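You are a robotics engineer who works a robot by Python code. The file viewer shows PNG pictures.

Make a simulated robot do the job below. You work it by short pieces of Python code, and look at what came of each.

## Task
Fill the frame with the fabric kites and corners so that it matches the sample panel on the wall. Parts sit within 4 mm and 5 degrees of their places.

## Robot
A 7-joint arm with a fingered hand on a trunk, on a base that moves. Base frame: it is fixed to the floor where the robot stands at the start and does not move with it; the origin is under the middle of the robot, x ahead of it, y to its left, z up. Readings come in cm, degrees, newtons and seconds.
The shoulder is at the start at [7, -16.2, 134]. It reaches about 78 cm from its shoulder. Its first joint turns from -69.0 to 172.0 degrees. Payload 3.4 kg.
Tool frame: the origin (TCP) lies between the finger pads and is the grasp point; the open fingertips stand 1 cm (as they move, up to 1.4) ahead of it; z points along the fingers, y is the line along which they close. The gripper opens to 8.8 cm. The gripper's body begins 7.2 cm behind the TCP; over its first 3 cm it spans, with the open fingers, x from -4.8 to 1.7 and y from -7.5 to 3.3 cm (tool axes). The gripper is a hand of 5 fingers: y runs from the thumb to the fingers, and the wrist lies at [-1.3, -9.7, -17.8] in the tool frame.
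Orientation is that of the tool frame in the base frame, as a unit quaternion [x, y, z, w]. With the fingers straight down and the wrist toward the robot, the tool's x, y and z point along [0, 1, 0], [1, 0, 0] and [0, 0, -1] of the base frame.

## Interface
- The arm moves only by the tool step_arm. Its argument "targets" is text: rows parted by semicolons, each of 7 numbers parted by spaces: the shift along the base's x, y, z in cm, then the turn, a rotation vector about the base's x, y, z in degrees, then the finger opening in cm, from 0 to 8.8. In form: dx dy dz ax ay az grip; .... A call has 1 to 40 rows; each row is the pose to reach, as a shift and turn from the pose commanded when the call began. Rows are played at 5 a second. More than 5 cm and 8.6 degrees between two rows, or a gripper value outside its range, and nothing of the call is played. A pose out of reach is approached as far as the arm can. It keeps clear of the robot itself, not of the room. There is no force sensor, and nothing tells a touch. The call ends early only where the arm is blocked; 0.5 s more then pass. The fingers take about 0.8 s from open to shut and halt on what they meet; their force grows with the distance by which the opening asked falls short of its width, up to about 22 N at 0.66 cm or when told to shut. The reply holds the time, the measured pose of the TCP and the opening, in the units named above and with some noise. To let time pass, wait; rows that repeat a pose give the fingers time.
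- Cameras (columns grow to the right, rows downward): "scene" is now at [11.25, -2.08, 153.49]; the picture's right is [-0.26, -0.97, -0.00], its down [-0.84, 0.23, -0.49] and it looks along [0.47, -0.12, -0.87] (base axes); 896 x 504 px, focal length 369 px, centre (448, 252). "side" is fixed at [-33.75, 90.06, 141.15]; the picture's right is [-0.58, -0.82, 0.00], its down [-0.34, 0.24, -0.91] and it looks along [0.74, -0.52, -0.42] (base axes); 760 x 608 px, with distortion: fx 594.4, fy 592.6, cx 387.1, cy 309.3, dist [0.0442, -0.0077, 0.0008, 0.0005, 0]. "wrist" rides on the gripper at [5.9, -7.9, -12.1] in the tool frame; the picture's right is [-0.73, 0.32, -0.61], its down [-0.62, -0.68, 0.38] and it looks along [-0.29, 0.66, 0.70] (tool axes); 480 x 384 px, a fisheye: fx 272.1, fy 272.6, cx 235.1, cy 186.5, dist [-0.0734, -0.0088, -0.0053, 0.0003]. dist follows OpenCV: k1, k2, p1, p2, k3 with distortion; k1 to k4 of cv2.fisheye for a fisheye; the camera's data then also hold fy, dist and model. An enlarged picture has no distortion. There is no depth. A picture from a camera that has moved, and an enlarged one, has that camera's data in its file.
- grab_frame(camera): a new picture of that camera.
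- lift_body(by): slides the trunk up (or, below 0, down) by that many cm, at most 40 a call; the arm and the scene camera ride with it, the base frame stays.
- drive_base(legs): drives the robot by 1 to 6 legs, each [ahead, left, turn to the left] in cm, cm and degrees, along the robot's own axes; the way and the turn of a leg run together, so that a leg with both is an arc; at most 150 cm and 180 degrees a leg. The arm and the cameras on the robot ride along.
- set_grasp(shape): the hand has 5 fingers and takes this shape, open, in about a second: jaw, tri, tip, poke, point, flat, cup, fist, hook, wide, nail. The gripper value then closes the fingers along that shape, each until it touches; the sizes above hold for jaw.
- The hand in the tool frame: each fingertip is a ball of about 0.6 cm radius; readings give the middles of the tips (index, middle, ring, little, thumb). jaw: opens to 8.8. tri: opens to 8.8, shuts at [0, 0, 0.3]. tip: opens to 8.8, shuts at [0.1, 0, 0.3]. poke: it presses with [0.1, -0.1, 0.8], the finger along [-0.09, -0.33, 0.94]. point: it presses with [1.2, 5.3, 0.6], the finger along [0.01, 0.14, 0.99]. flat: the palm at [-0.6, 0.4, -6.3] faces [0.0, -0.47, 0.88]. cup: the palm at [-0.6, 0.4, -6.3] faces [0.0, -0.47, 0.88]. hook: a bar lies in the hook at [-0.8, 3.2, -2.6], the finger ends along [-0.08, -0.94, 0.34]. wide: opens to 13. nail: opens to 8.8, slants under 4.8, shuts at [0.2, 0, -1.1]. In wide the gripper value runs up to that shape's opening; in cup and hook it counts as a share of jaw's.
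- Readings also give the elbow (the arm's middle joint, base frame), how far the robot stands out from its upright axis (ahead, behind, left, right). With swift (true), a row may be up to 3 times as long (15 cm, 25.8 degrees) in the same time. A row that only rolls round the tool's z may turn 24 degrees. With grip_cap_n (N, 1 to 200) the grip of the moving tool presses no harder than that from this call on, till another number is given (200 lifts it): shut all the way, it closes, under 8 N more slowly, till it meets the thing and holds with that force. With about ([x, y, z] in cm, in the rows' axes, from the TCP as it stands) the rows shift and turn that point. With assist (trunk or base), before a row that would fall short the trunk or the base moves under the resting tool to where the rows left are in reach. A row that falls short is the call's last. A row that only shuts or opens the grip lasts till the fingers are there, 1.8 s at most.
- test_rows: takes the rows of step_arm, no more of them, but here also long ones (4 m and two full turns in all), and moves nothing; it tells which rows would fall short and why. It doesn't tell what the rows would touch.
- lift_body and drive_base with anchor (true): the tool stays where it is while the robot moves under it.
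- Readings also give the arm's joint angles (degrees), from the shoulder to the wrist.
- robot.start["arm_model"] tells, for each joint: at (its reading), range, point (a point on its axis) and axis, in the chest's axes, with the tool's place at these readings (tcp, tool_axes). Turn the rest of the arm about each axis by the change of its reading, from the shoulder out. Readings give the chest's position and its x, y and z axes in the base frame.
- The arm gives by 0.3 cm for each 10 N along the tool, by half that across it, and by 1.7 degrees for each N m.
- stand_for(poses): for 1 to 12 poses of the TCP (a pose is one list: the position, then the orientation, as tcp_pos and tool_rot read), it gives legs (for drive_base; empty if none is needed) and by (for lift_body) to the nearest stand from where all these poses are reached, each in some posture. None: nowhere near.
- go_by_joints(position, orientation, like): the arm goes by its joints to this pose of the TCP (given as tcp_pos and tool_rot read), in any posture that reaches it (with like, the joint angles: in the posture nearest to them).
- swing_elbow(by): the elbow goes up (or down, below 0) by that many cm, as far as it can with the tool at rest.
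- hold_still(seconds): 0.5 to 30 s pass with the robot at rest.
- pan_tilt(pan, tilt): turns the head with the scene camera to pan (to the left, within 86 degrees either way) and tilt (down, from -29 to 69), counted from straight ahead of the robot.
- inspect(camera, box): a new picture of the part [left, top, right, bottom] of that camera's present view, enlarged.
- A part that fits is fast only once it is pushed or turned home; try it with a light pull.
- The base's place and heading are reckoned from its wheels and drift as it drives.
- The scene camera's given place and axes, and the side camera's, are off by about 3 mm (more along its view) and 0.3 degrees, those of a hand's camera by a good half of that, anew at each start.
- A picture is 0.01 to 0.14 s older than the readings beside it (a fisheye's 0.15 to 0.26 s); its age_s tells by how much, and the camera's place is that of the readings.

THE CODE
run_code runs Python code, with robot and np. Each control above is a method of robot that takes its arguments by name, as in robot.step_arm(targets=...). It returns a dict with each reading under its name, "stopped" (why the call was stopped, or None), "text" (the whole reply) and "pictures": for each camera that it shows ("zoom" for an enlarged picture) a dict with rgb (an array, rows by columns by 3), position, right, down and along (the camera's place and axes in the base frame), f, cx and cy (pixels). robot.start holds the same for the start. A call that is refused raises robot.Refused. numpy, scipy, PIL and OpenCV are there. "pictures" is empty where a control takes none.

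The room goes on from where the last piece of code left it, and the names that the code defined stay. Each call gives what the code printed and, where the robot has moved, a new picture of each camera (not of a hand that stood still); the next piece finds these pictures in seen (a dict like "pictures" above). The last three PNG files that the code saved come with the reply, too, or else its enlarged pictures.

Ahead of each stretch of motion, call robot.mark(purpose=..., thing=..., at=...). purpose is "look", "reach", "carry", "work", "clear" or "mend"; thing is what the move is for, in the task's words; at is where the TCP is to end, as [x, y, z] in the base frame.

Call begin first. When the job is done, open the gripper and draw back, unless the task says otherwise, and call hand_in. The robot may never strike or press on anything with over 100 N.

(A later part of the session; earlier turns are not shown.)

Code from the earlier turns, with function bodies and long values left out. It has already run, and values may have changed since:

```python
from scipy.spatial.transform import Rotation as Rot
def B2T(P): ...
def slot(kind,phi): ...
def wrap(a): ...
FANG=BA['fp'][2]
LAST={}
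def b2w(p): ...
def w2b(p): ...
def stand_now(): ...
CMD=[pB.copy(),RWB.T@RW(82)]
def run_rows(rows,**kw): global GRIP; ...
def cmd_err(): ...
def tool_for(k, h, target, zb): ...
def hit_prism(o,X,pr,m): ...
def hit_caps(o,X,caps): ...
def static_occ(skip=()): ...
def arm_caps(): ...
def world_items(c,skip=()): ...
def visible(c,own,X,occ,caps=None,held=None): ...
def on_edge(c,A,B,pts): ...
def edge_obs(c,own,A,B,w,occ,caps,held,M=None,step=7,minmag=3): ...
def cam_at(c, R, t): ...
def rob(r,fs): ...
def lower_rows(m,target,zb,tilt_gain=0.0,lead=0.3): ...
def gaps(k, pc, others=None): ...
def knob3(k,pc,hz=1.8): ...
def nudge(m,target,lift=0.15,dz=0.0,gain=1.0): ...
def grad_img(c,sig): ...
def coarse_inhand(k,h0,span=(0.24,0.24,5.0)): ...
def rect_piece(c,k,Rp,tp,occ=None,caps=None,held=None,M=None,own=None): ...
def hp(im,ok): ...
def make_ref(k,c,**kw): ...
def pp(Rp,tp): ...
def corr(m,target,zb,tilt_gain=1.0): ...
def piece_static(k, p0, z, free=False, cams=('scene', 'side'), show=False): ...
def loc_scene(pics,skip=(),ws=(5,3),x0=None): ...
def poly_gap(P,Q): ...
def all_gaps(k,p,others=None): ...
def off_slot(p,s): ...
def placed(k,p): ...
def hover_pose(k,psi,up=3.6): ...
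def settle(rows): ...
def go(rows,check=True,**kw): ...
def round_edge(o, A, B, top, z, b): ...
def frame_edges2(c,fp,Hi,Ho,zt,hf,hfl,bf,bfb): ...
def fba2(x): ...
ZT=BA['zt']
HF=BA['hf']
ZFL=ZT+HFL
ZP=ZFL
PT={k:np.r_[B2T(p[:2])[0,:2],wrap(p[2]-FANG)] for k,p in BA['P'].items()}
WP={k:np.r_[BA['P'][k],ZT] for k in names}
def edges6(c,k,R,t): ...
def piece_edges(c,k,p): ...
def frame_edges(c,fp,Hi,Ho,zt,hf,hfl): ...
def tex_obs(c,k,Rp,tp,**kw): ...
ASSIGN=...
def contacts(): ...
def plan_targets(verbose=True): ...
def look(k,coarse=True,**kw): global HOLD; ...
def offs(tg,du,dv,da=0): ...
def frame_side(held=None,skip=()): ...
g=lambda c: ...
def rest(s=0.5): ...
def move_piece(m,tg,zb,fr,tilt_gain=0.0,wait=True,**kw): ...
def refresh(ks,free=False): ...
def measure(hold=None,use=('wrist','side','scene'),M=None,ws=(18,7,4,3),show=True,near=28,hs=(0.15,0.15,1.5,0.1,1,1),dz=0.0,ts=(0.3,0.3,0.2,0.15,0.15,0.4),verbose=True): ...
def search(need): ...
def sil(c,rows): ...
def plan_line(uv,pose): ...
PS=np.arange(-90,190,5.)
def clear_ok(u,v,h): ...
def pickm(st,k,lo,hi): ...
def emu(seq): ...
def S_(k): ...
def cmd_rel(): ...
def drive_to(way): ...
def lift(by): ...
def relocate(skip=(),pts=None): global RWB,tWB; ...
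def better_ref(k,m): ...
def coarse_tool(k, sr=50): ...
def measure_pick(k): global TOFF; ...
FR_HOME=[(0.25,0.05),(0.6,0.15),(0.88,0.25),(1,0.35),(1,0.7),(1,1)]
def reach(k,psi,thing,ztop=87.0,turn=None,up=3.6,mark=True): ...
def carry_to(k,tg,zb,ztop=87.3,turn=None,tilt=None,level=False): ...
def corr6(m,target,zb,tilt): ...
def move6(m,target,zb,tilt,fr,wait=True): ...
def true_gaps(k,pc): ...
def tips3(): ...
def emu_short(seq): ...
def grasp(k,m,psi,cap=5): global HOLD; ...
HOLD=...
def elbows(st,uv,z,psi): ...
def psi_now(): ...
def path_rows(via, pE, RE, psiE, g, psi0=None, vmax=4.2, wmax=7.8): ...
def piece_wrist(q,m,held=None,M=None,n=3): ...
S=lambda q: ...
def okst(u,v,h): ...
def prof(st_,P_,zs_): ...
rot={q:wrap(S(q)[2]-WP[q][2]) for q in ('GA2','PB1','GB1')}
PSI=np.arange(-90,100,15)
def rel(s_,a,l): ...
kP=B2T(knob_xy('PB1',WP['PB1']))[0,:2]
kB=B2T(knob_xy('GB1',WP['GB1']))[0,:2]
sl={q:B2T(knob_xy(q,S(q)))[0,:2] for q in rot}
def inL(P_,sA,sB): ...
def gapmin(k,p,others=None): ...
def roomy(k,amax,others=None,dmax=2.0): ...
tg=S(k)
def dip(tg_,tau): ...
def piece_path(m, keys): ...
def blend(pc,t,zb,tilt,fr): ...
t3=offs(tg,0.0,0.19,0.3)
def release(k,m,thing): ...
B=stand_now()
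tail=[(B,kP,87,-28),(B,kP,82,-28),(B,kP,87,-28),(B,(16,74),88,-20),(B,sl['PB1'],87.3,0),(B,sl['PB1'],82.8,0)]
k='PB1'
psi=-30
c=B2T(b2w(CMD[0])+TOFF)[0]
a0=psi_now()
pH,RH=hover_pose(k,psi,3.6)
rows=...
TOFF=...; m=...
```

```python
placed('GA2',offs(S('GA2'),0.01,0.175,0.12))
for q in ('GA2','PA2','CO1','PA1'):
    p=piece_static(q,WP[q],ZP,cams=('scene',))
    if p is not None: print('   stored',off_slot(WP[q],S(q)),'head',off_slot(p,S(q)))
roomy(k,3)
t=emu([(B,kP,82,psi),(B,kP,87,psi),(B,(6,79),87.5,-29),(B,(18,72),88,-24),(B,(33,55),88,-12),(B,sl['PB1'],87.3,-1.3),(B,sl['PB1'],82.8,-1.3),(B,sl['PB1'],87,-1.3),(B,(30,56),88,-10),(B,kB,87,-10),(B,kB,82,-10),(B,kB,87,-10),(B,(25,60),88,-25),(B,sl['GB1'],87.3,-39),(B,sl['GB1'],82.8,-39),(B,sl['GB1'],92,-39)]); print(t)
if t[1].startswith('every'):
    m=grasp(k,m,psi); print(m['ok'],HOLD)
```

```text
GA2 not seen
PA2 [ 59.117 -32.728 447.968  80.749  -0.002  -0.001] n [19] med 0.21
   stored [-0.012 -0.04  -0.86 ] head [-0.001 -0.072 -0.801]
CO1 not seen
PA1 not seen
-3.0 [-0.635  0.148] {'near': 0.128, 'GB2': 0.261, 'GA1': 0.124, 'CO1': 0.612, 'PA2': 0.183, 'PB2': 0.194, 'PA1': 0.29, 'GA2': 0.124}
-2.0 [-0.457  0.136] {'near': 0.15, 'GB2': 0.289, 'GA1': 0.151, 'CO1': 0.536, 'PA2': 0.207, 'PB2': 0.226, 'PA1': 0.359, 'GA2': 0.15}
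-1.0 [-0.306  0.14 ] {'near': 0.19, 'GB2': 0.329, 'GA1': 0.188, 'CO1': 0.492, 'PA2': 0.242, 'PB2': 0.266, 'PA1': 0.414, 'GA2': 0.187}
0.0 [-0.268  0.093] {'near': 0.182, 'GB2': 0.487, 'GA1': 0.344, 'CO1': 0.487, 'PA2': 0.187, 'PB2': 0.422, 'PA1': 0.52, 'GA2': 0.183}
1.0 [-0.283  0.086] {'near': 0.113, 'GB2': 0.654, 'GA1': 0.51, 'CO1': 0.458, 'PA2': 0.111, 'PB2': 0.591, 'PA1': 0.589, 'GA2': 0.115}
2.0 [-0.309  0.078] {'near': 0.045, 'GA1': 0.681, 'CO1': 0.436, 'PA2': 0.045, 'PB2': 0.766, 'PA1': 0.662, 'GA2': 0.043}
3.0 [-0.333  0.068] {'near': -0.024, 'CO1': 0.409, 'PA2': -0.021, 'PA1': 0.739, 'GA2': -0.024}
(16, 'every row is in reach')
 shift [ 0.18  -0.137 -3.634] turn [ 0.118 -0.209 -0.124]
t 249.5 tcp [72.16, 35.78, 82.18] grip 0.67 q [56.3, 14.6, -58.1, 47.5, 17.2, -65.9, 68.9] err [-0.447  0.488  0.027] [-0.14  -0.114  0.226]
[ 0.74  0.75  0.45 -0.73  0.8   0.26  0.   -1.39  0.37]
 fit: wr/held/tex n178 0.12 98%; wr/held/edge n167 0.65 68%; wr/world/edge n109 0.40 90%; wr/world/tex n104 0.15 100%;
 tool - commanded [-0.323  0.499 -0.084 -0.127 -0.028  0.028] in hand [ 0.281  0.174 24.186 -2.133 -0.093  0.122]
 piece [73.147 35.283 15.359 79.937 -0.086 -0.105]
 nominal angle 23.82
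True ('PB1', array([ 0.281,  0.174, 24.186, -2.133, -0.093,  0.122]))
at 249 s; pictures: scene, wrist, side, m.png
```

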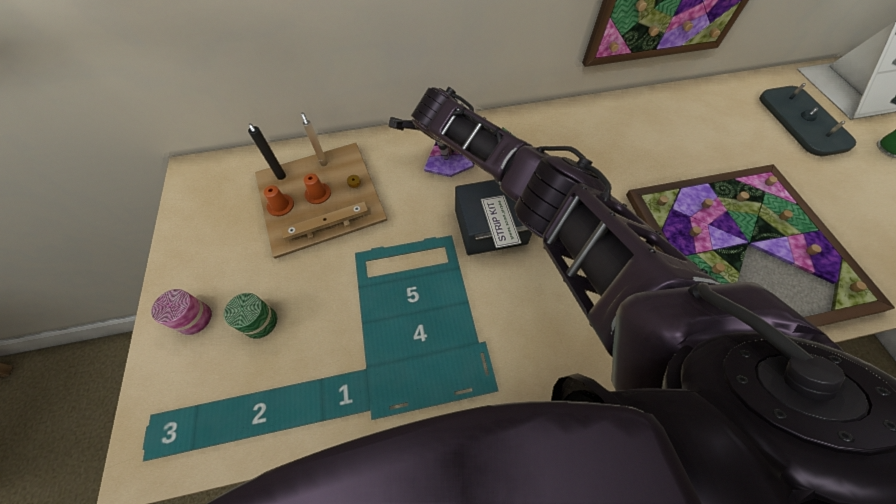

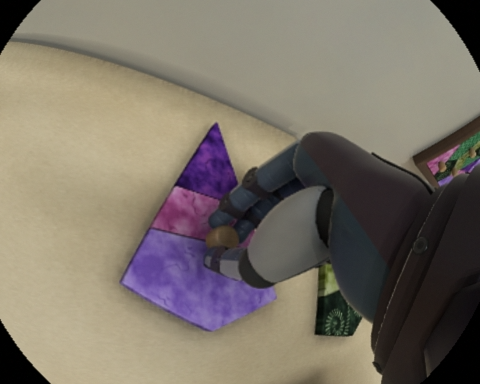

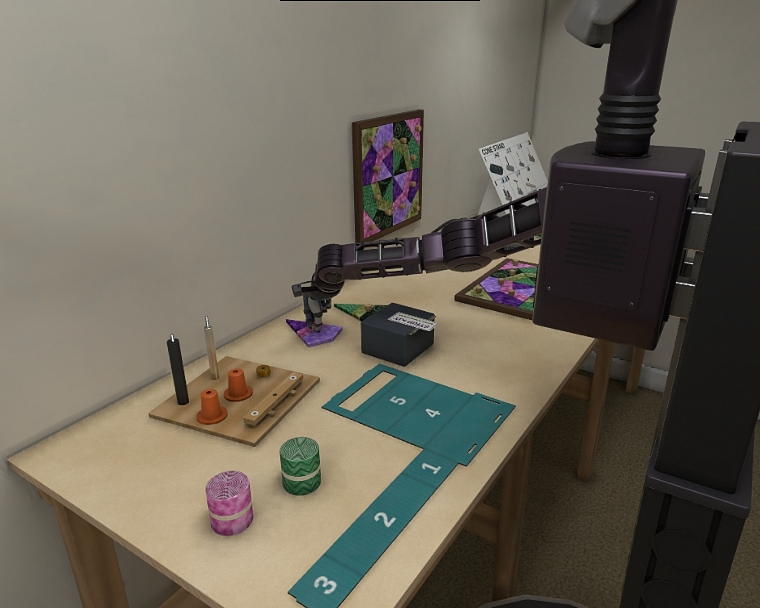

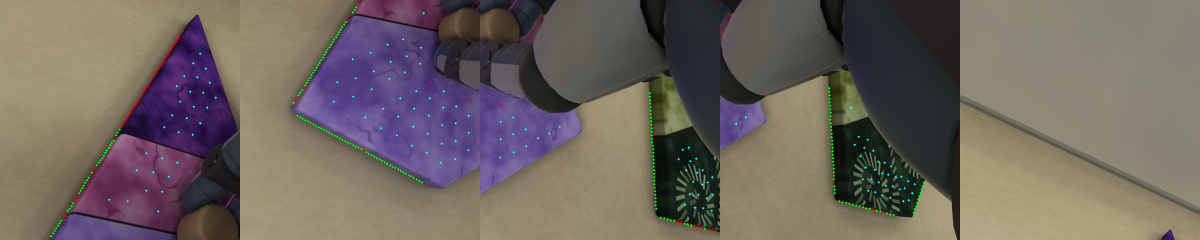

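```python
tg=S(k); t1=offs(tg,-0.05,-0.7,-0.5); print(all_gaps(k,t1))
h=HOLD[1].copy(); h[4:6]=0
robot.mark(purpose='carry',thing='light purple kite',at=[float(x) for x in w2b(tool_for(k,h,tg,ZFL)[0])])
def tilted_tool(k,h,t_,zb,tilt):
    pT,RT_=tool_for(k,h,t_,zb); Rr=Rot.from_rotvec(np.radians(np.r_[tilt,0])).as_matrix(); c0=np.r_[t_[:2],zb]; return c0+Rr@(pT-c0),Rr@RT_
pT,RT_=tilted_tool(k,h,t1,ZT+HF+1.35,dip(t1,3.8)); e=B2T(pT)[0]; y=RT_[:,1]; psiE=wrap(np.degrees(np.arctan2(y[1],y[0]))-FANG-90); print(e,psiE)
TOFF=np.array([-0.15,0.38,-0.13]); c=B2T(b2w(CMD[0])+TOFF)[0]
rows=path_rows([(c[0],c[1],84.8,psi),(c[0]+3,c[1]-0.3,87.0,psi),(7,78.5,87.6,-29),(19,71,88,-24),(33,55,88,-12),(e[0]-1.6,e[1]+2,87.7,psiE-1),(e[0],e[1],86.4,psiE)],pT-TOFF,RT_,psiE,0,vmax=4.0); print(len(rows))
if go(rows):
    rest(); m=look(k,use=('wrist','scene')); print(m['ok']); true_gaps(k,m['piece'])
```

```text
{'near': -0.63, 'CO1': -0.252, 'PA2': 0.633, 'PB2': 0.753}
[46.797 37.226 85.151] -2.232734836097052
25
t 255.8 tcp [52.08, -29.78, 85.12] grip 0.69 q [87.9, 105.1, -129.1, 56.4, 155.6, -40.8, -78.5] err [-0.425  0.462 -0.161] [-0.082  0.168 -0.128]
 fit: wr/world/edge n513 0.25 91%; wr/world/tex n1512 0.26 93%; wr/held/edge n257 0.40 74%; wr/held/tex n184 0.13 99%; sc/held/tex n60 0.07 100%; sc/held/edge n167 0.14 99%; sc/world/edge n174 0.12 90%;
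 tool - commanded [-0.339  0.401 -0.111 -0.015  0.164 -0.187] in hand [ 0.299  0.072 26.288 -2.174 -3.22   1.21 ]
 piece [ 51.625 -30.019  45.156  82.98   -6.047   3.043]
 hand camera alone, minus all [ 0.001 -0.     0.003 -0.003  0.076  0.009]
 off slot [-0.036 -0.862  1.387] gaps {'near': -0.859, 'CO1': -0.389, 'PA2': 0.579} corners over the felt [1.18  2.436 2.883 2.83 ]
True
 underside corners: to side wall [14.232 14.17   8.373  4.358] to far/near wall [13.134 -0.85  -0.69   3.52 ] over the rim [0.277 1.534 1.98  1.928] {'CO1': np.float64(-0.351), 'PA2': np.float64(0.577)}
at 256 s; pictures: scene, wrist, side, m.png
```

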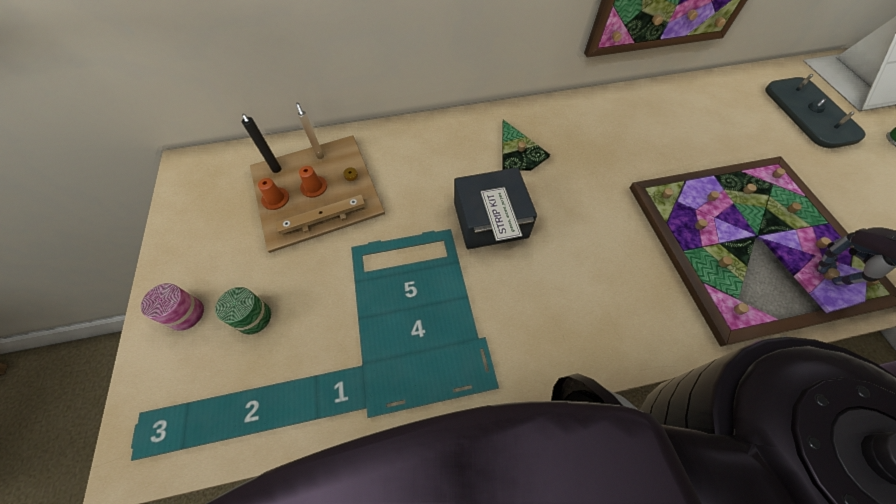

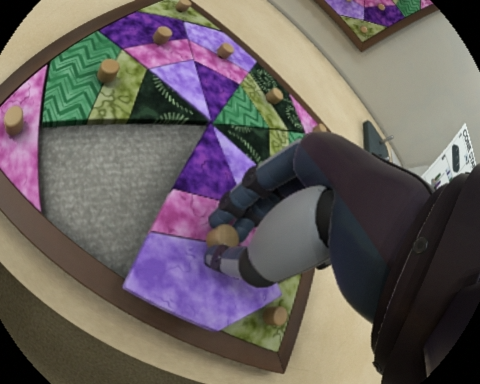

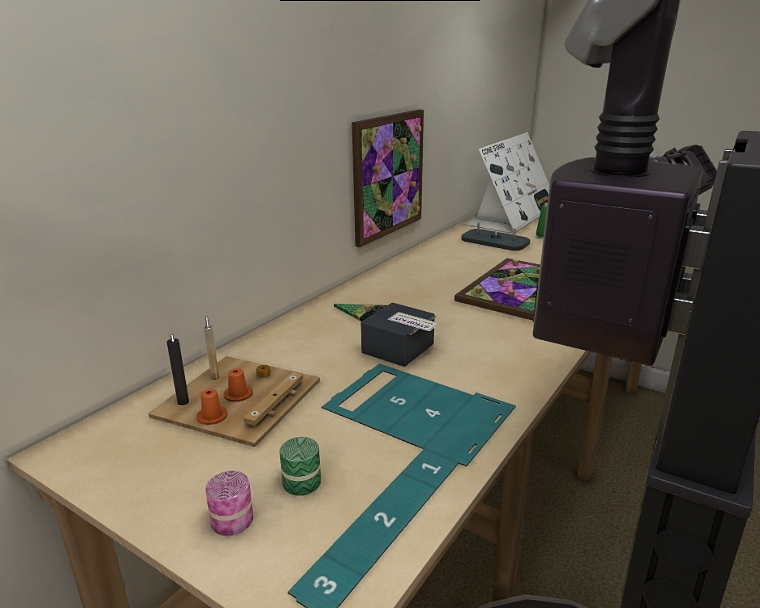

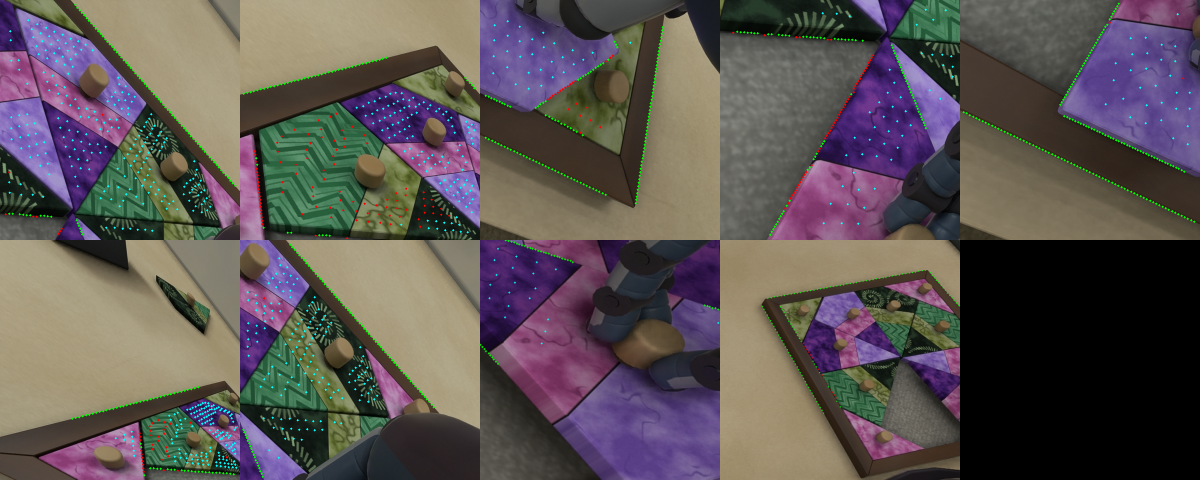

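```python
TOFF=np.array([-0.339,0.401,-0.111]); print(LAST['chest position'])
for q in ('GA2','CO1','CP2','PA2'):
    p=piece_wrist(q,m,held=k)
    if q=='GA2' and p is not None: placed(q,p)
t1=offs(tg,-0.08,-0.55,-0.3); print(all_gaps(k,t1))
rows=piece_path(m,blend(m['piece'],t1,ZFL+1.0,dip(t1,4.8),[(0.5,0.05,0.5),(0.9,0.18,0.9),(1,0.4,1),(1,0.65,1),(1,0.88,1),(1,1,1)]))
if go(rows):
    rest(); m=look(k,use=('wrist','scene')); print(m['ok']); true_gaps(k,m['piece'])
```

```text
[5.35, 22.0, 118.36]
GA2 stored [0.01  0.175 0.12 ] hand camera [-0.015  0.133  0.206] n [85, 76, 74] med 0.14
CO1 stored [ 0.03  -0.059 -0.077] hand camera [ 0.032 -0.106 -0.027] n [8] med 0.22
CP2 stored [ 0.078 -0.061 -0.034] hand camera [ 0.064 -0.081 -0.054] n [19] med 0.08
PA2 stored [-0.012 -0.04  -0.86 ] hand camera [-0.04  -0.109 -1.442] n [2] med 0.03
{'near': -0.473, 'GB2': 0.76, 'CO1': -0.112, 'PA2': 0.532, 'PB2': 0.698, 'GA2': 0.789}
t 258.0 tcp [52.39, -29.74, 83.99] grip 0.69 q [107.1, 105.3, -142.3, 50.5, 149.7, -44.8, -75.2] err [-0.397  0.439 -0.055] [-0.145  0.331 -0.231]
 fit: wr/world/edge n506 0.19 85%; wr/world/tex n1596 0.19 98%; wr/held/tex n180 0.15 100%; wr/held/edge n261 0.69 64%; sc/held/tex n58 0.08 100%; sc/held/edge n147 0.36 85%; sc/world/edge n176 0.12 89%;
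 tool - commanded [-0.196  0.371 -0.163 -0.138  0.176 -0.169] in hand [ 0.297  0.066 26.31  -2.177 -3.319  1.28 ]
 piece [ 52.042 -29.905  43.614  81.694  -3.549   3.517]
 hand camera alone, minus all [ 0.001  0.002 -0.001 -0.004  0.077 -0.01 ]
 off slot [ 0.01  -0.433 -0.156] gaps {'near': -0.35, 'GB2': 0.637, 'GA1': 0.714, 'CO1': -0.084, 'PA2': 0.374, 'PB2': 0.574, 'GA2': 0.761} corners over the felt [0.128 1.244 1.451 1.271]
True
 underside corners: to side wall [14.21  14.268  8.455  4.327] to far/near wall [13.676 -0.323 -0.33   3.765] over the rim [-0.775  0.341  0.549  0.368] {'CO1': np.float64(-0.07), 'PA2': np.float64(0.369)}
at 259 s; pictures: scene, wrist, side, m.png
```

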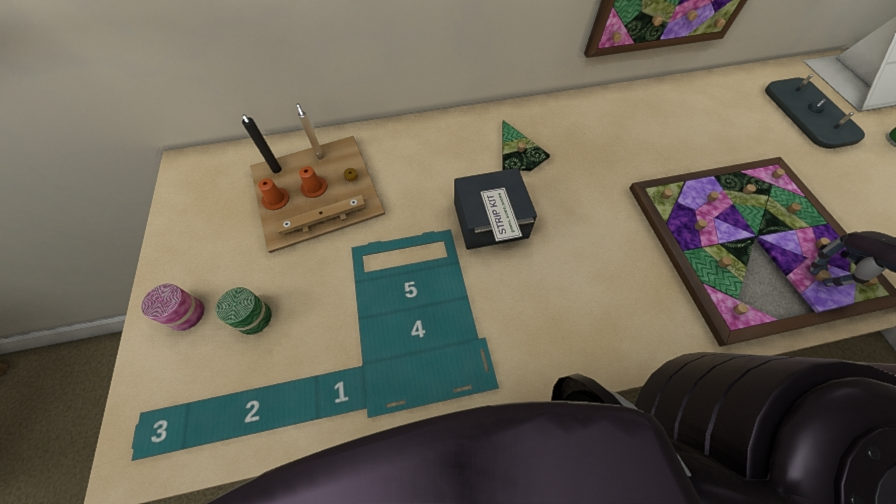

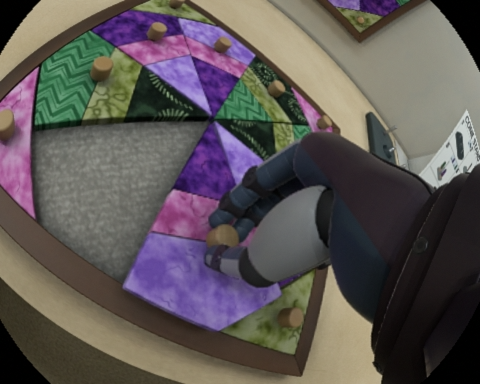

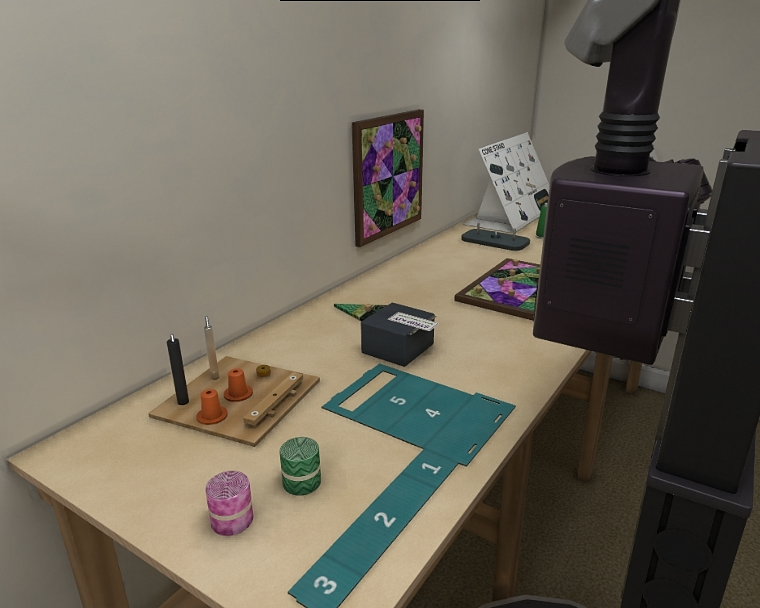

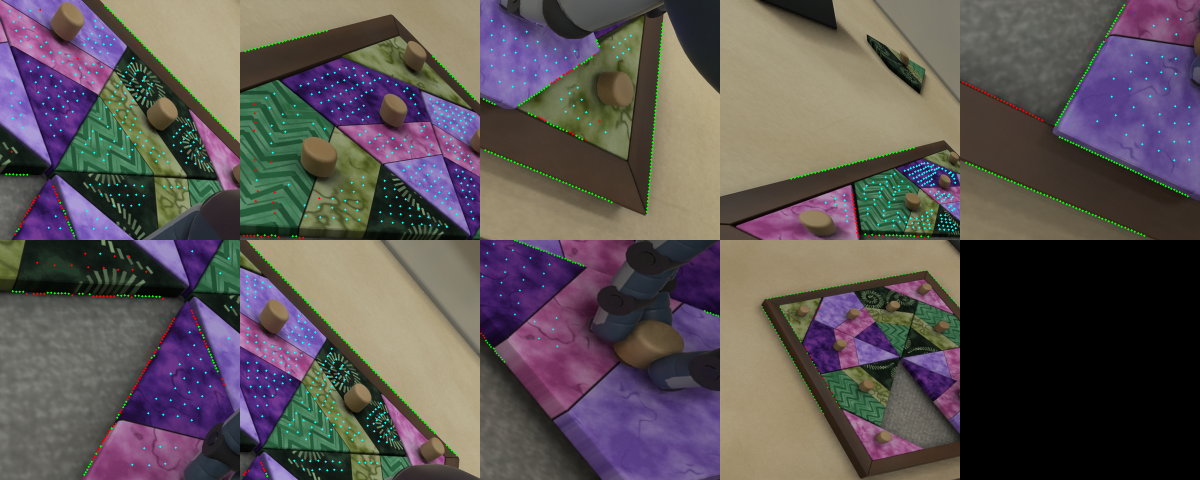

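```python
t2=offs(tg,-0.25,0.19,-0.8); print(all_gaps(k,t2))
keys=blend(m['piece'],t2,ZFL+0.35,dip(t2,0.5),[(0.3,-0.03,0.03),(0.7,-0.05,0.06),(0.95,-0.03,0.1),(1,0.08,0.2),(1,0.4,0.48),(1,0.8,0.83),(1,1,1)])
rows=piece_path(m,keys)
if go(rows):
    rest(); m=look(k,use=('wrist','scene')); print(m['ok']); true_gaps(k,m['piece'])
```

```text
{'near': 0.248, 'GB2': 0.284, 'GA1': 0.143, 'CO1': 0.501, 'PA2': 0.182, 'PB2': 0.22, 'PA1': 0.376, 'GA2': 0.204}
t 260.4 tcp [52.77, -29.48, 83.36] grip 0.69 q [124.9, 110.6, -144.9, 46.6, 138.0, -50.9, -73.6] err [-0.373  0.343 -0.067] [ 0.197  0.005 -0.   ]
 fit: wr/world/edge n510 0.23 89%; wr/world/tex n1620 0.22 97%; wr/held/tex n204 0.16 100%; wr/held/edge n164 1.15 39%; sc/held/tex n70 0.07 100%; sc/held/edge n72 0.69 76%; sc/world/edge n171 0.15 90%;
 tool - commanded [-0.304  0.348 -0.114  0.195 -0.037 -0.009] in hand [ 0.296  0.062 26.358 -2.179 -3.375  1.327]
 piece [ 52.428 -29.451  43.18   81.148  -0.086   0.17 ]
 hand camera alone, minus all [ 0.002 -0.    -0.004 -0.001 -0.039 -0.054]
 off slot [-0.273  0.092 -0.589] gaps {'near': 0.158, 'GB2': 0.401, 'GA1': 0.26, 'CO1': 0.461, 'PA2': 0.247, 'PB2': 0.338, 'PA1': 0.486, 'GA2': 0.218} corners over the felt [0.369 0.416 0.418 0.406]
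True
 underside corners: to side wall [14.251 14.107  8.769  4.614] to far/near wall [14.26   0.218  0.158  4.229] over the rim [-0.533 -0.487 -0.485 -0.497] {'CO1': np.float64(0.461), 'PA2': np.float64(0.247)}
at 261 s; pictures: scene, wrist, side, m.png
```

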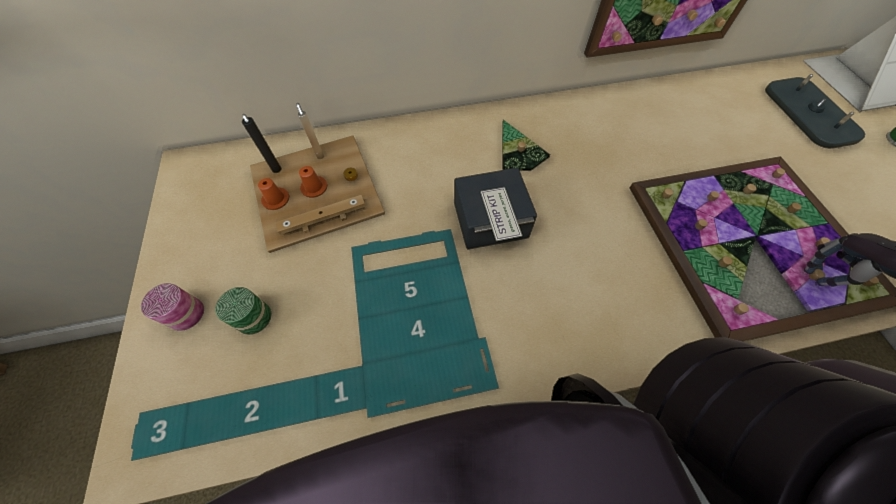

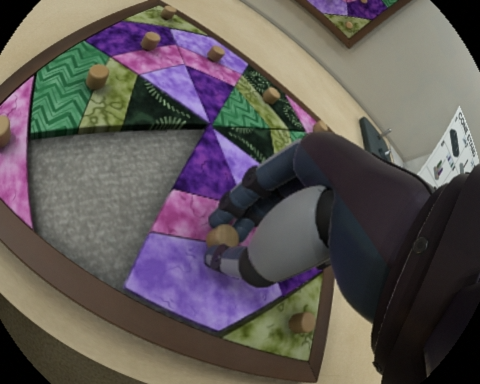

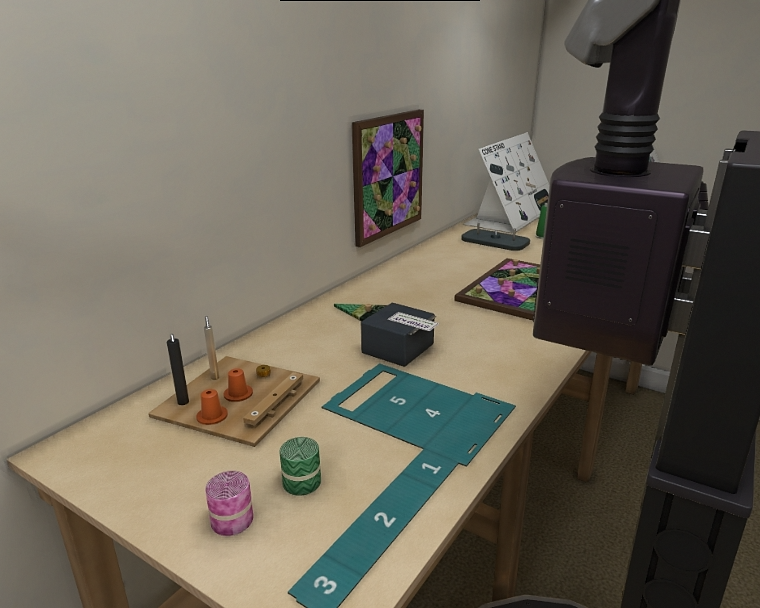

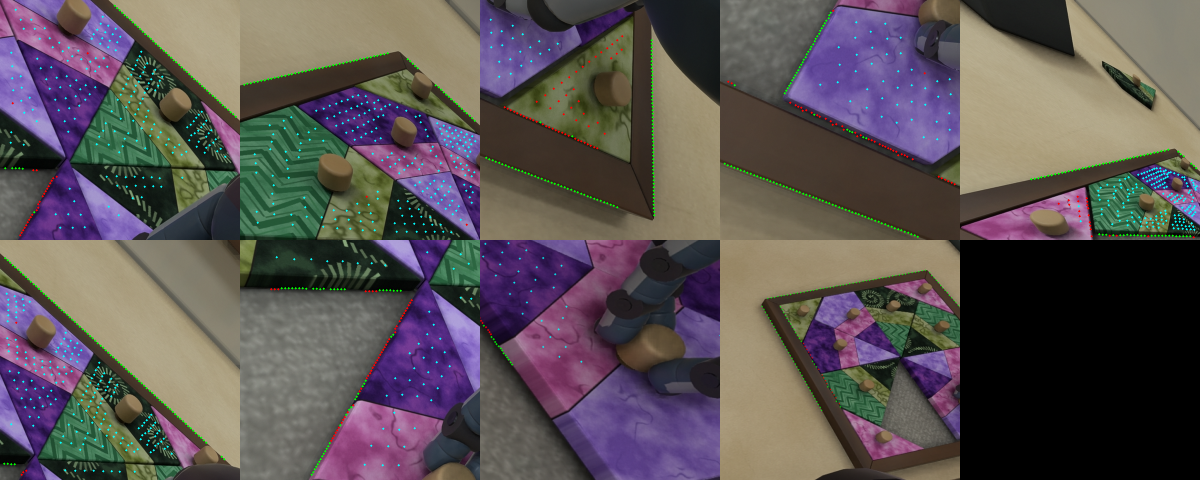

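```python
t3=offs(tg,0.13,-0.03,-0.3); print(all_gaps(k,t3))
rows=piece_path(m,blend(m['piece'],t3,ZFL-0.08,(0,0),[(a,b,a) for a,b in FR_HOME]))
if go(rows):
    rest(); m=look(k,use=('wrist','scene')); print(m['ok'])
```

```text
{'near': 0.047, 'GB2': 0.439, 'GA1': 0.301, 'CO1': 0.108, 'PA2': 0.017, 'PB2': 0.222, 'PA1': 0.63, 'GA2': 0.572}
t 262.3 tcp [52.87, -29.87, 82.85] grip 0.7 q [133.9, 113.1, -143.4, 43.5, 127.1, -55.2, -71.6] err [-0.309  0.377 -0.096] [ 0.2    0.106 -0.291]
 fit: wr/world/edge n497 0.24 83%; wr/world/tex n1656 0.25 96%; wr/held/tex n168 0.15 98%; wr/held/edge n125 0.99 50%; sc/held/tex n64 0.06 100%; sc/held/edge n74 0.17 85%; sc/world/edge n170 0.20 91%;
 tool - commanded [-0.322  0.392 -0.051  0.098  0.118 -0.319] in hand [ 0.31   0.059 26.318 -2.144 -3.304  1.167]
 piece [ 52.452 -29.833  43.116  80.765   0.017   0.023]
 hand camera alone, minus all [ 0.001 -0.001 -0.005 -0.001  0.013 -0.03 ]
 off slot [ 0.091 -0.024 -0.653] gaps {'near': 0.04, 'GB2': 0.43, 'GA1': 0.273, 'CO1': 0.117, 'PA2': 0.073, 'PB2': 0.239, 'PA1': 0.602, 'GA2': 0.563} corners over the felt [0.016 0.019 0.017 0.014]
True
at 263 s; pictures: scene, wrist, side, m.png
```

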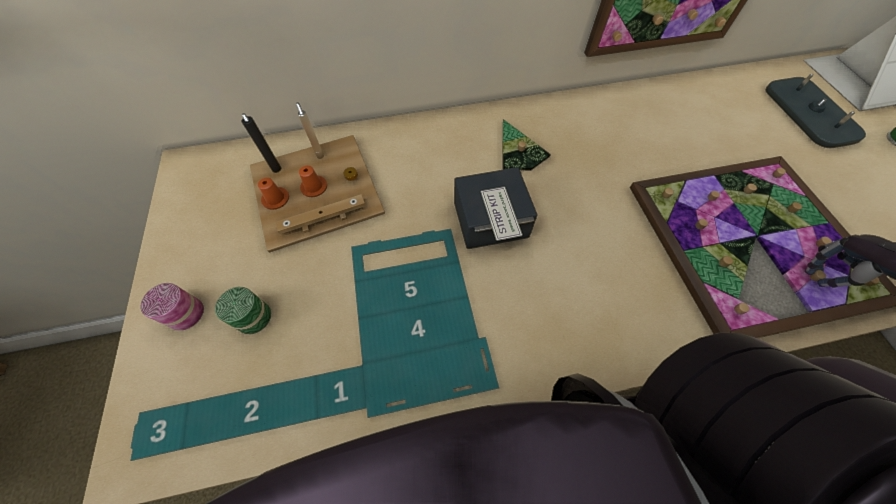

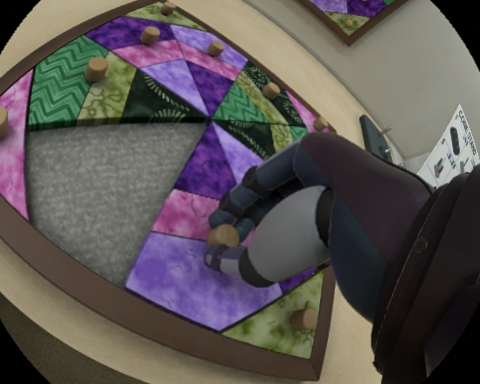

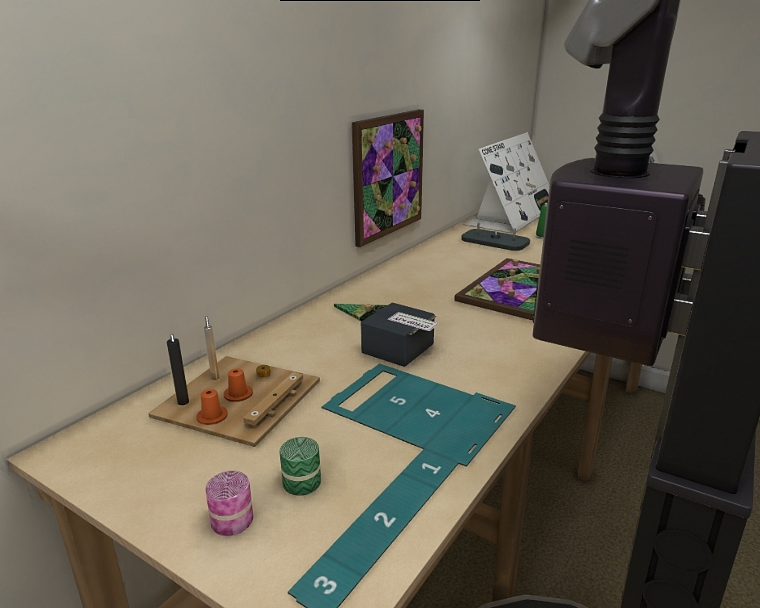

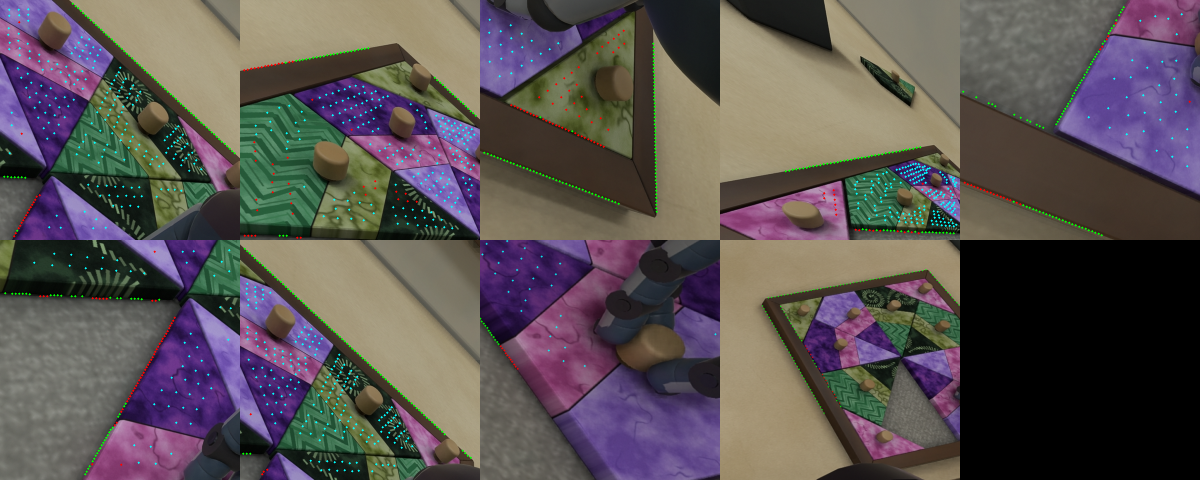

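```python
release(k,m,'light purple kite')
B=stand_now(); print(B,LAST['joint angles'],B2T(b2w(LAST['elbow'])))
k='GB1'; tg=S(k); print(all_gaps(k,tg))
print('  pick ',np.interp(PSI,PS,prof(B,PT[k],(82,88))).round()); print('  place',np.interp(PSI+rot[k],PS,prof(B,slot(k,ASSIGN[k]),(83,88)),left=-50).round())
for ps in (-20,-10,0,10):
    print(ps,emu_short([(B,sl['PB1'],87,-2),(B,(30,56),88,ps/2),(B,kB,87,ps),(B,kB,82,ps),(B,kB,87,ps),(B,(25,60),88,ps-14),(B,sl['GB1'],87.3,ps-29),(B,sl['GB1'],82.8,ps-29),(B,sl['GB1'],92,ps-29)]))
```

```text
PB1 stored [ 0.091 -0.024 -0.653] hand camera [ 0.116  0.03  -0.665] n [30, 37, 37] med 0.46
 after letting go [ 0.116  0.03  -0.665] {'near': 0.093, 'GB2': 0.41, 'GA1': 0.219, 'CO1': 0.137, 'PA2': 0.018, 'PB2': 0.266, 'PA1': 0.549, 'GA2': 0.551}
(np.float64(-19.12581437787808), np.float64(13.347109503284026), np.float64(3.189382258165267), np.float64(118.41)) [133.9, 113.1, -143.4, 43.5, 127.1, -55.1, -71.7] [[ 26.076  16.988 109.37 ]]
{'near': 0.089, 'GB2': 0.218, 'GA1': 0.293, 'CP2': 0.165, 'PA2': 0.398, 'PB2': 0.424, 'PA1': 0.614, 'GA2': 0.263, 'PB1': 0.232}
  pick  [-50.  10.  15.  21.  28.  36.  42.  37.  26.   4. -50. -50. -50.]
  place [-50. -50.  31.  26.  21.  23.  24.  25.  25.  22.  14.   8.  -4.]
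-20 every row is in reach
-10 every row is in reach
0 every row is in reach
10 every row is in reach
at 264 s; pictures: scene, wrist, side, 1528_zoom.png, 1529_zoom.png, 1530_zoom.png
```

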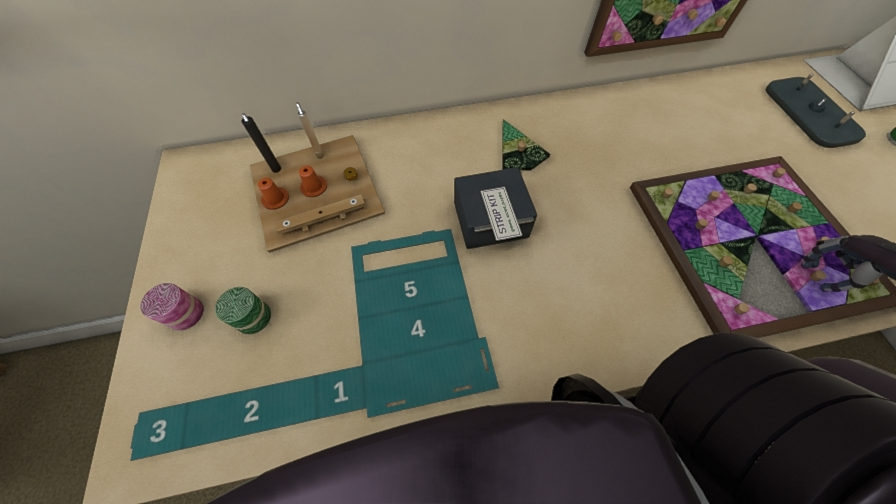

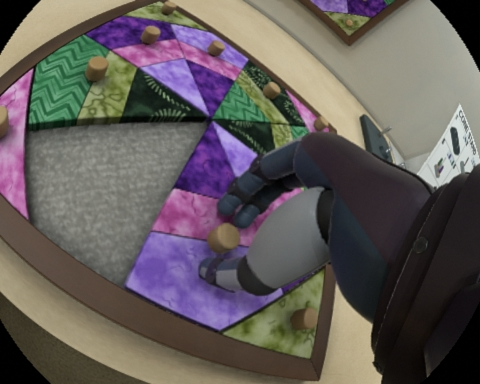

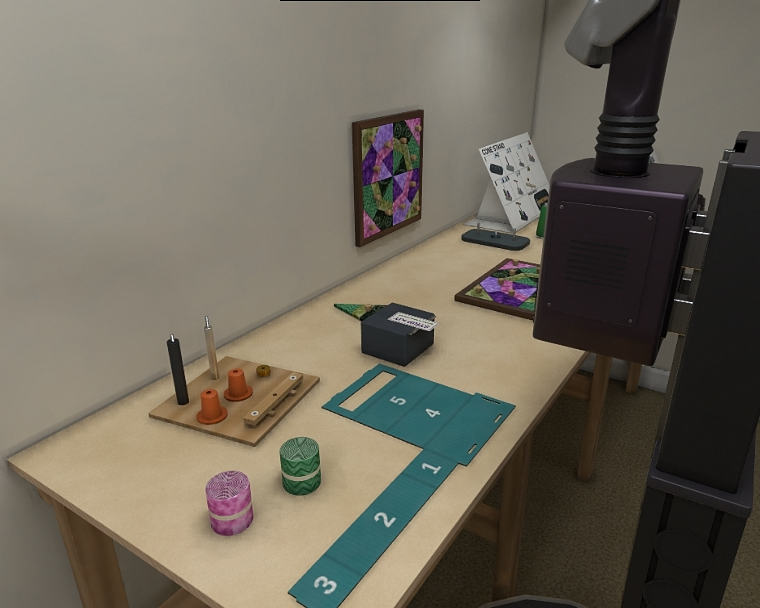

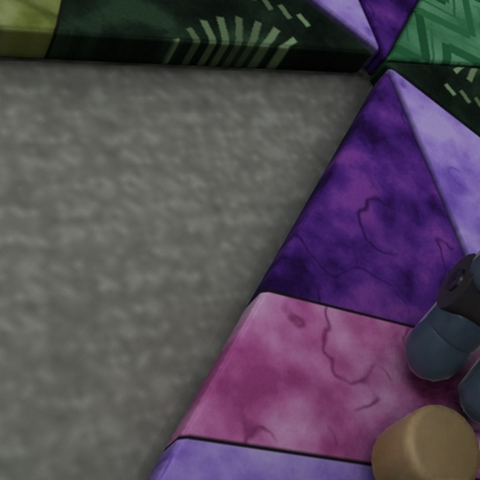

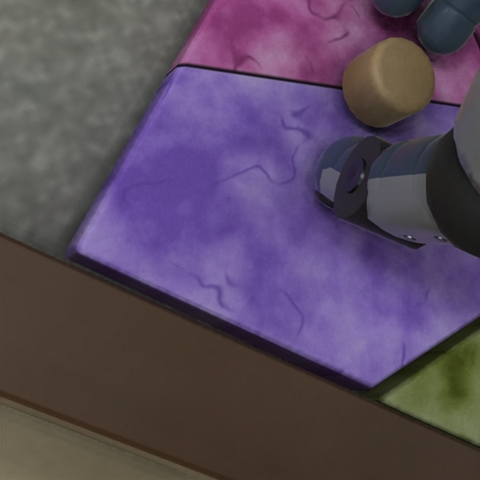

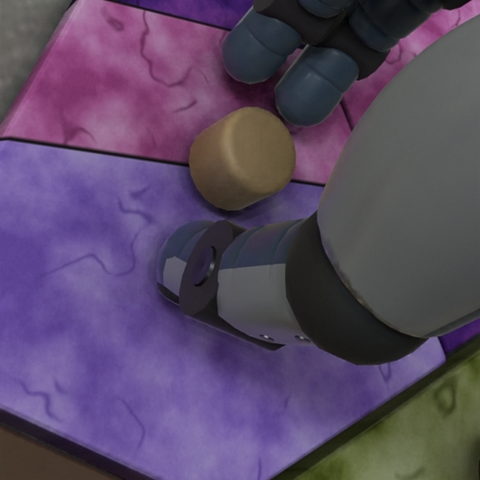

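```python
placed('PB1',offs(S('PB1'),0.091,-0.02,-0.655))
psi=-12; TOFF=np.array([-0.33,0.48,-0.11])
c=B2T(b2w(CMD[0])+TOFF)[0]; a0=psi_now(); pH,RH=hover_pose(k,psi,3.6)
rows=path_rows([(c[0],c[1],85.3,a0),(c[0]-2.5,c[1]+2.6,87.3,a0-1),(30,57,87.8,-7),(14,72.5,87.2,-11.5)],pH-TOFF,RH,psi,3.2); print(len(rows))
robot.mark(purpose='reach',thing='last green kite',at=[float(x) for x in w2b(pH-[0,0,3.6])])
if go(rows):
    rest(); TOFF=RWB@cmd_err()[0]+[0.05,0.03,-0.08]; m=measure_pick(k); print(m['ok'],B2T(b2w(LAST['elbow'])),LAST['chest position'])
    if m['ok']: better_ref(k,m)
    print(m['p']-hover_pose(k,psi,0)[0])
```

```text
20
t 269.4 tcp [74.43, 20.32, 85.52] grip 3.03 q [86.8, 47.2, -117.7, 73.2, 57.8, -37.5, 66.7] err [-0.276  0.333 -0.227] [ 0.073  0.088 -0.055]
 coarse [-0.044 -0.023  0.   ] peak 12.0
 fit: wr/world/edge n278 0.21 98%; wr/world/tex n286 0.29 97%;
 tool - commanded [-0.297  0.384 -0.212 -0.033 -0.054  0.119] in hand 
True [[ 16.094  45.271 116.13 ]] [5.55, 22.08, 118.69]
[ 0.033 -0.096  3.498]
at 270 s; pictures: scene, wrist, side, m.png
```

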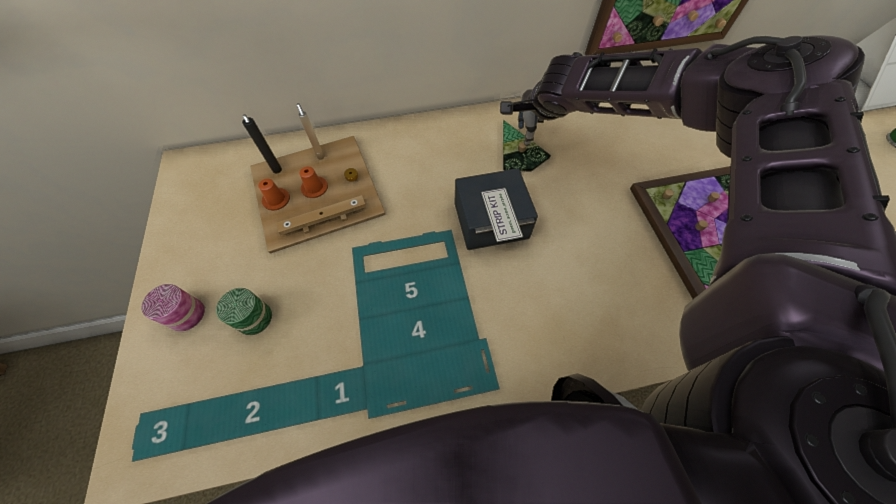

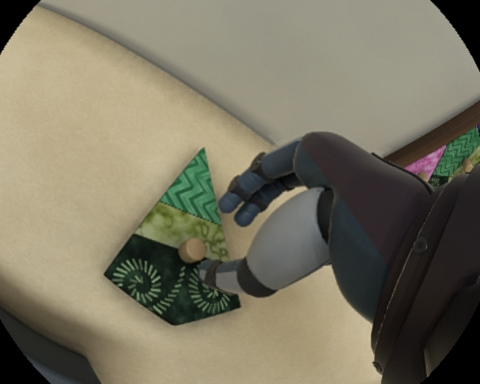

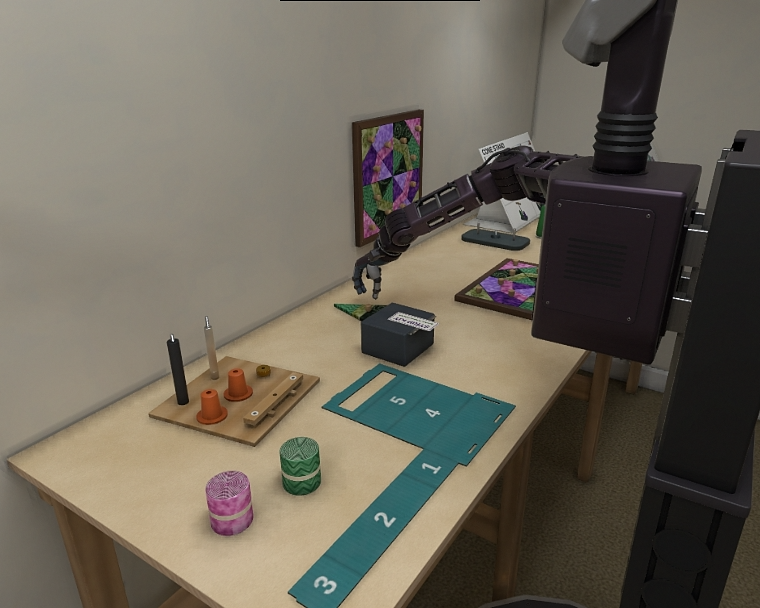

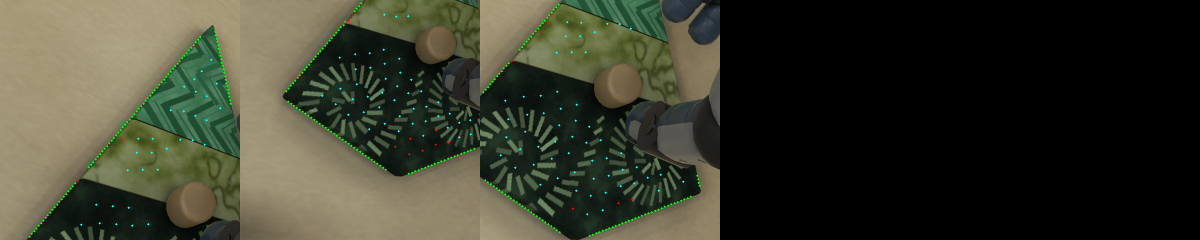

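```python
m=grasp(k,m,psi); print(m['ok'],HOLD)
if m['ok']:
    t1=offs(tg,-0.3,-0.68,0.0); print(all_gaps(k,t1))
    h=HOLD[1].copy(); h[4:6]=0
    robot.mark(purpose='carry',thing='last green kite',at=[float(x) for x in w2b(tool_for(k,h,tg,ZFL)[0])])
    pT,RT_=tilted_tool(k,h,t1,ZT+HF+1.4,dip(t1,2.8)); e=B2T(pT)[0]; y=RT_[:,1]; psiE=wrap(np.degrees(np.arctan2(y[1],y[0]))-FANG-90); print(e,psiE)
    TOFF=np.array([-0.25,0.38,-0.13]); c=B2T(b2w(CMD[0])+TOFF)[0]
    rows=path_rows([(c[0],c[1],84.8,psi),(c[0]+3,c[1]-1,87.0,psi-1),(22,68,87.8,-19),(32,53,88,-31),(e[0]-1,e[1]+2.4,87.7,psiE+1),(e[0],e[1],86.4,psiE)],pT-TOFF,RT_,psiE,0,vmax=4.0); print(len(rows))
    if go(rows):
        rest(); m=look(k,use=('wrist','scene')); print(m['ok']); true_gaps(k,m['piece'])
```

```text
shift [-0.034  0.096 -3.498] turn [ 0.032  0.055 -0.119]
t 272.9 tcp [74.34, 20.36, 82.12] grip 0.92 q [81.5, 44.8, -116.8, 68.6, 55.0, -34.1, 68.8] err [-0.331  0.277 -0.13 ] [0.042 0.033 0.064]
[ 0.83  1.05  0.36 -0.73  1.15  0.26  0.07 -1.23  0.2 ]
 fit: wr/held/tex n200 0.11 98%; wr/held/edge n204 0.28 99%;
 tool - commanded [-0.21   0.368 -0.297 -0.     0.    -0.   ] in hand [ 0.536  0.12  18.22  -2.067  0.041  0.068]
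 piece [75.231 19.984 27.371 79.885  0.062  0.128]
 nominal angle 18.29
True ('GB1', array([ 0.536,  0.12 , 18.22 , -2.067,  0.041,  0.068]))
{'near': -0.591, 'GB2': 0.518, 'CP2': -0.528, 'GA2': 0.532, 'PB1': 0.507}
[38.852 37.011 85.142] -40.74079822737332
21
t 278.1 tcp [49.0, -22.62, 85.17] grip 0.95 q [81.0, 118.5, -118.8, 100.5, 52.1, -26.3, 53.7] err [-0.385  0.355 -0.102] [ 0.201  0.037 -0.192]
 fit: wr/world/edge n603 0.16 89%; wr/world/tex n1510 0.21 98%; wr/held/tex n134 0.07 100%; wr/held/edge n249 0.33 83%; sc/held/tex n34 0.10 100%; sc/held/edge n67 0.17 96%; sc/world/edge n158 0.08 87%;
 tool - commanded [-0.122  0.381 -0.26   0.157  0.075 -0.045] in hand [ 0.539  0.055 18.001 -2.061 -1.522  0.066]
 piece [ 49.135 -22.899  -1.493  82.926  -1.194   3.445]
 hand camera alone, minus all [-0.001  0.    -0.    -0.001  0.015  0.002]
 off slot [-0.208 -0.6   -0.262] gaps {'near': -0.528, 'GB2': 0.503, 'CP2': -0.412, 'GA2': 0.519, 'PB1': 0.438} corners over the felt [1.619 2.271 2.524 2.511]
True
 underside corners: to side wall [14.088  4.114  8.208 14.025] to far/near wall [13.497  3.633 -0.49  -0.517] over the rim [0.716 1.368 1.621 1.609] {'CP2': np.float64(-0.405), 'GA2': np.float64(0.517), 'PB1': np.float64(0.437)}
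at 279 s; pictures: scene, wrist, side, m.png
```

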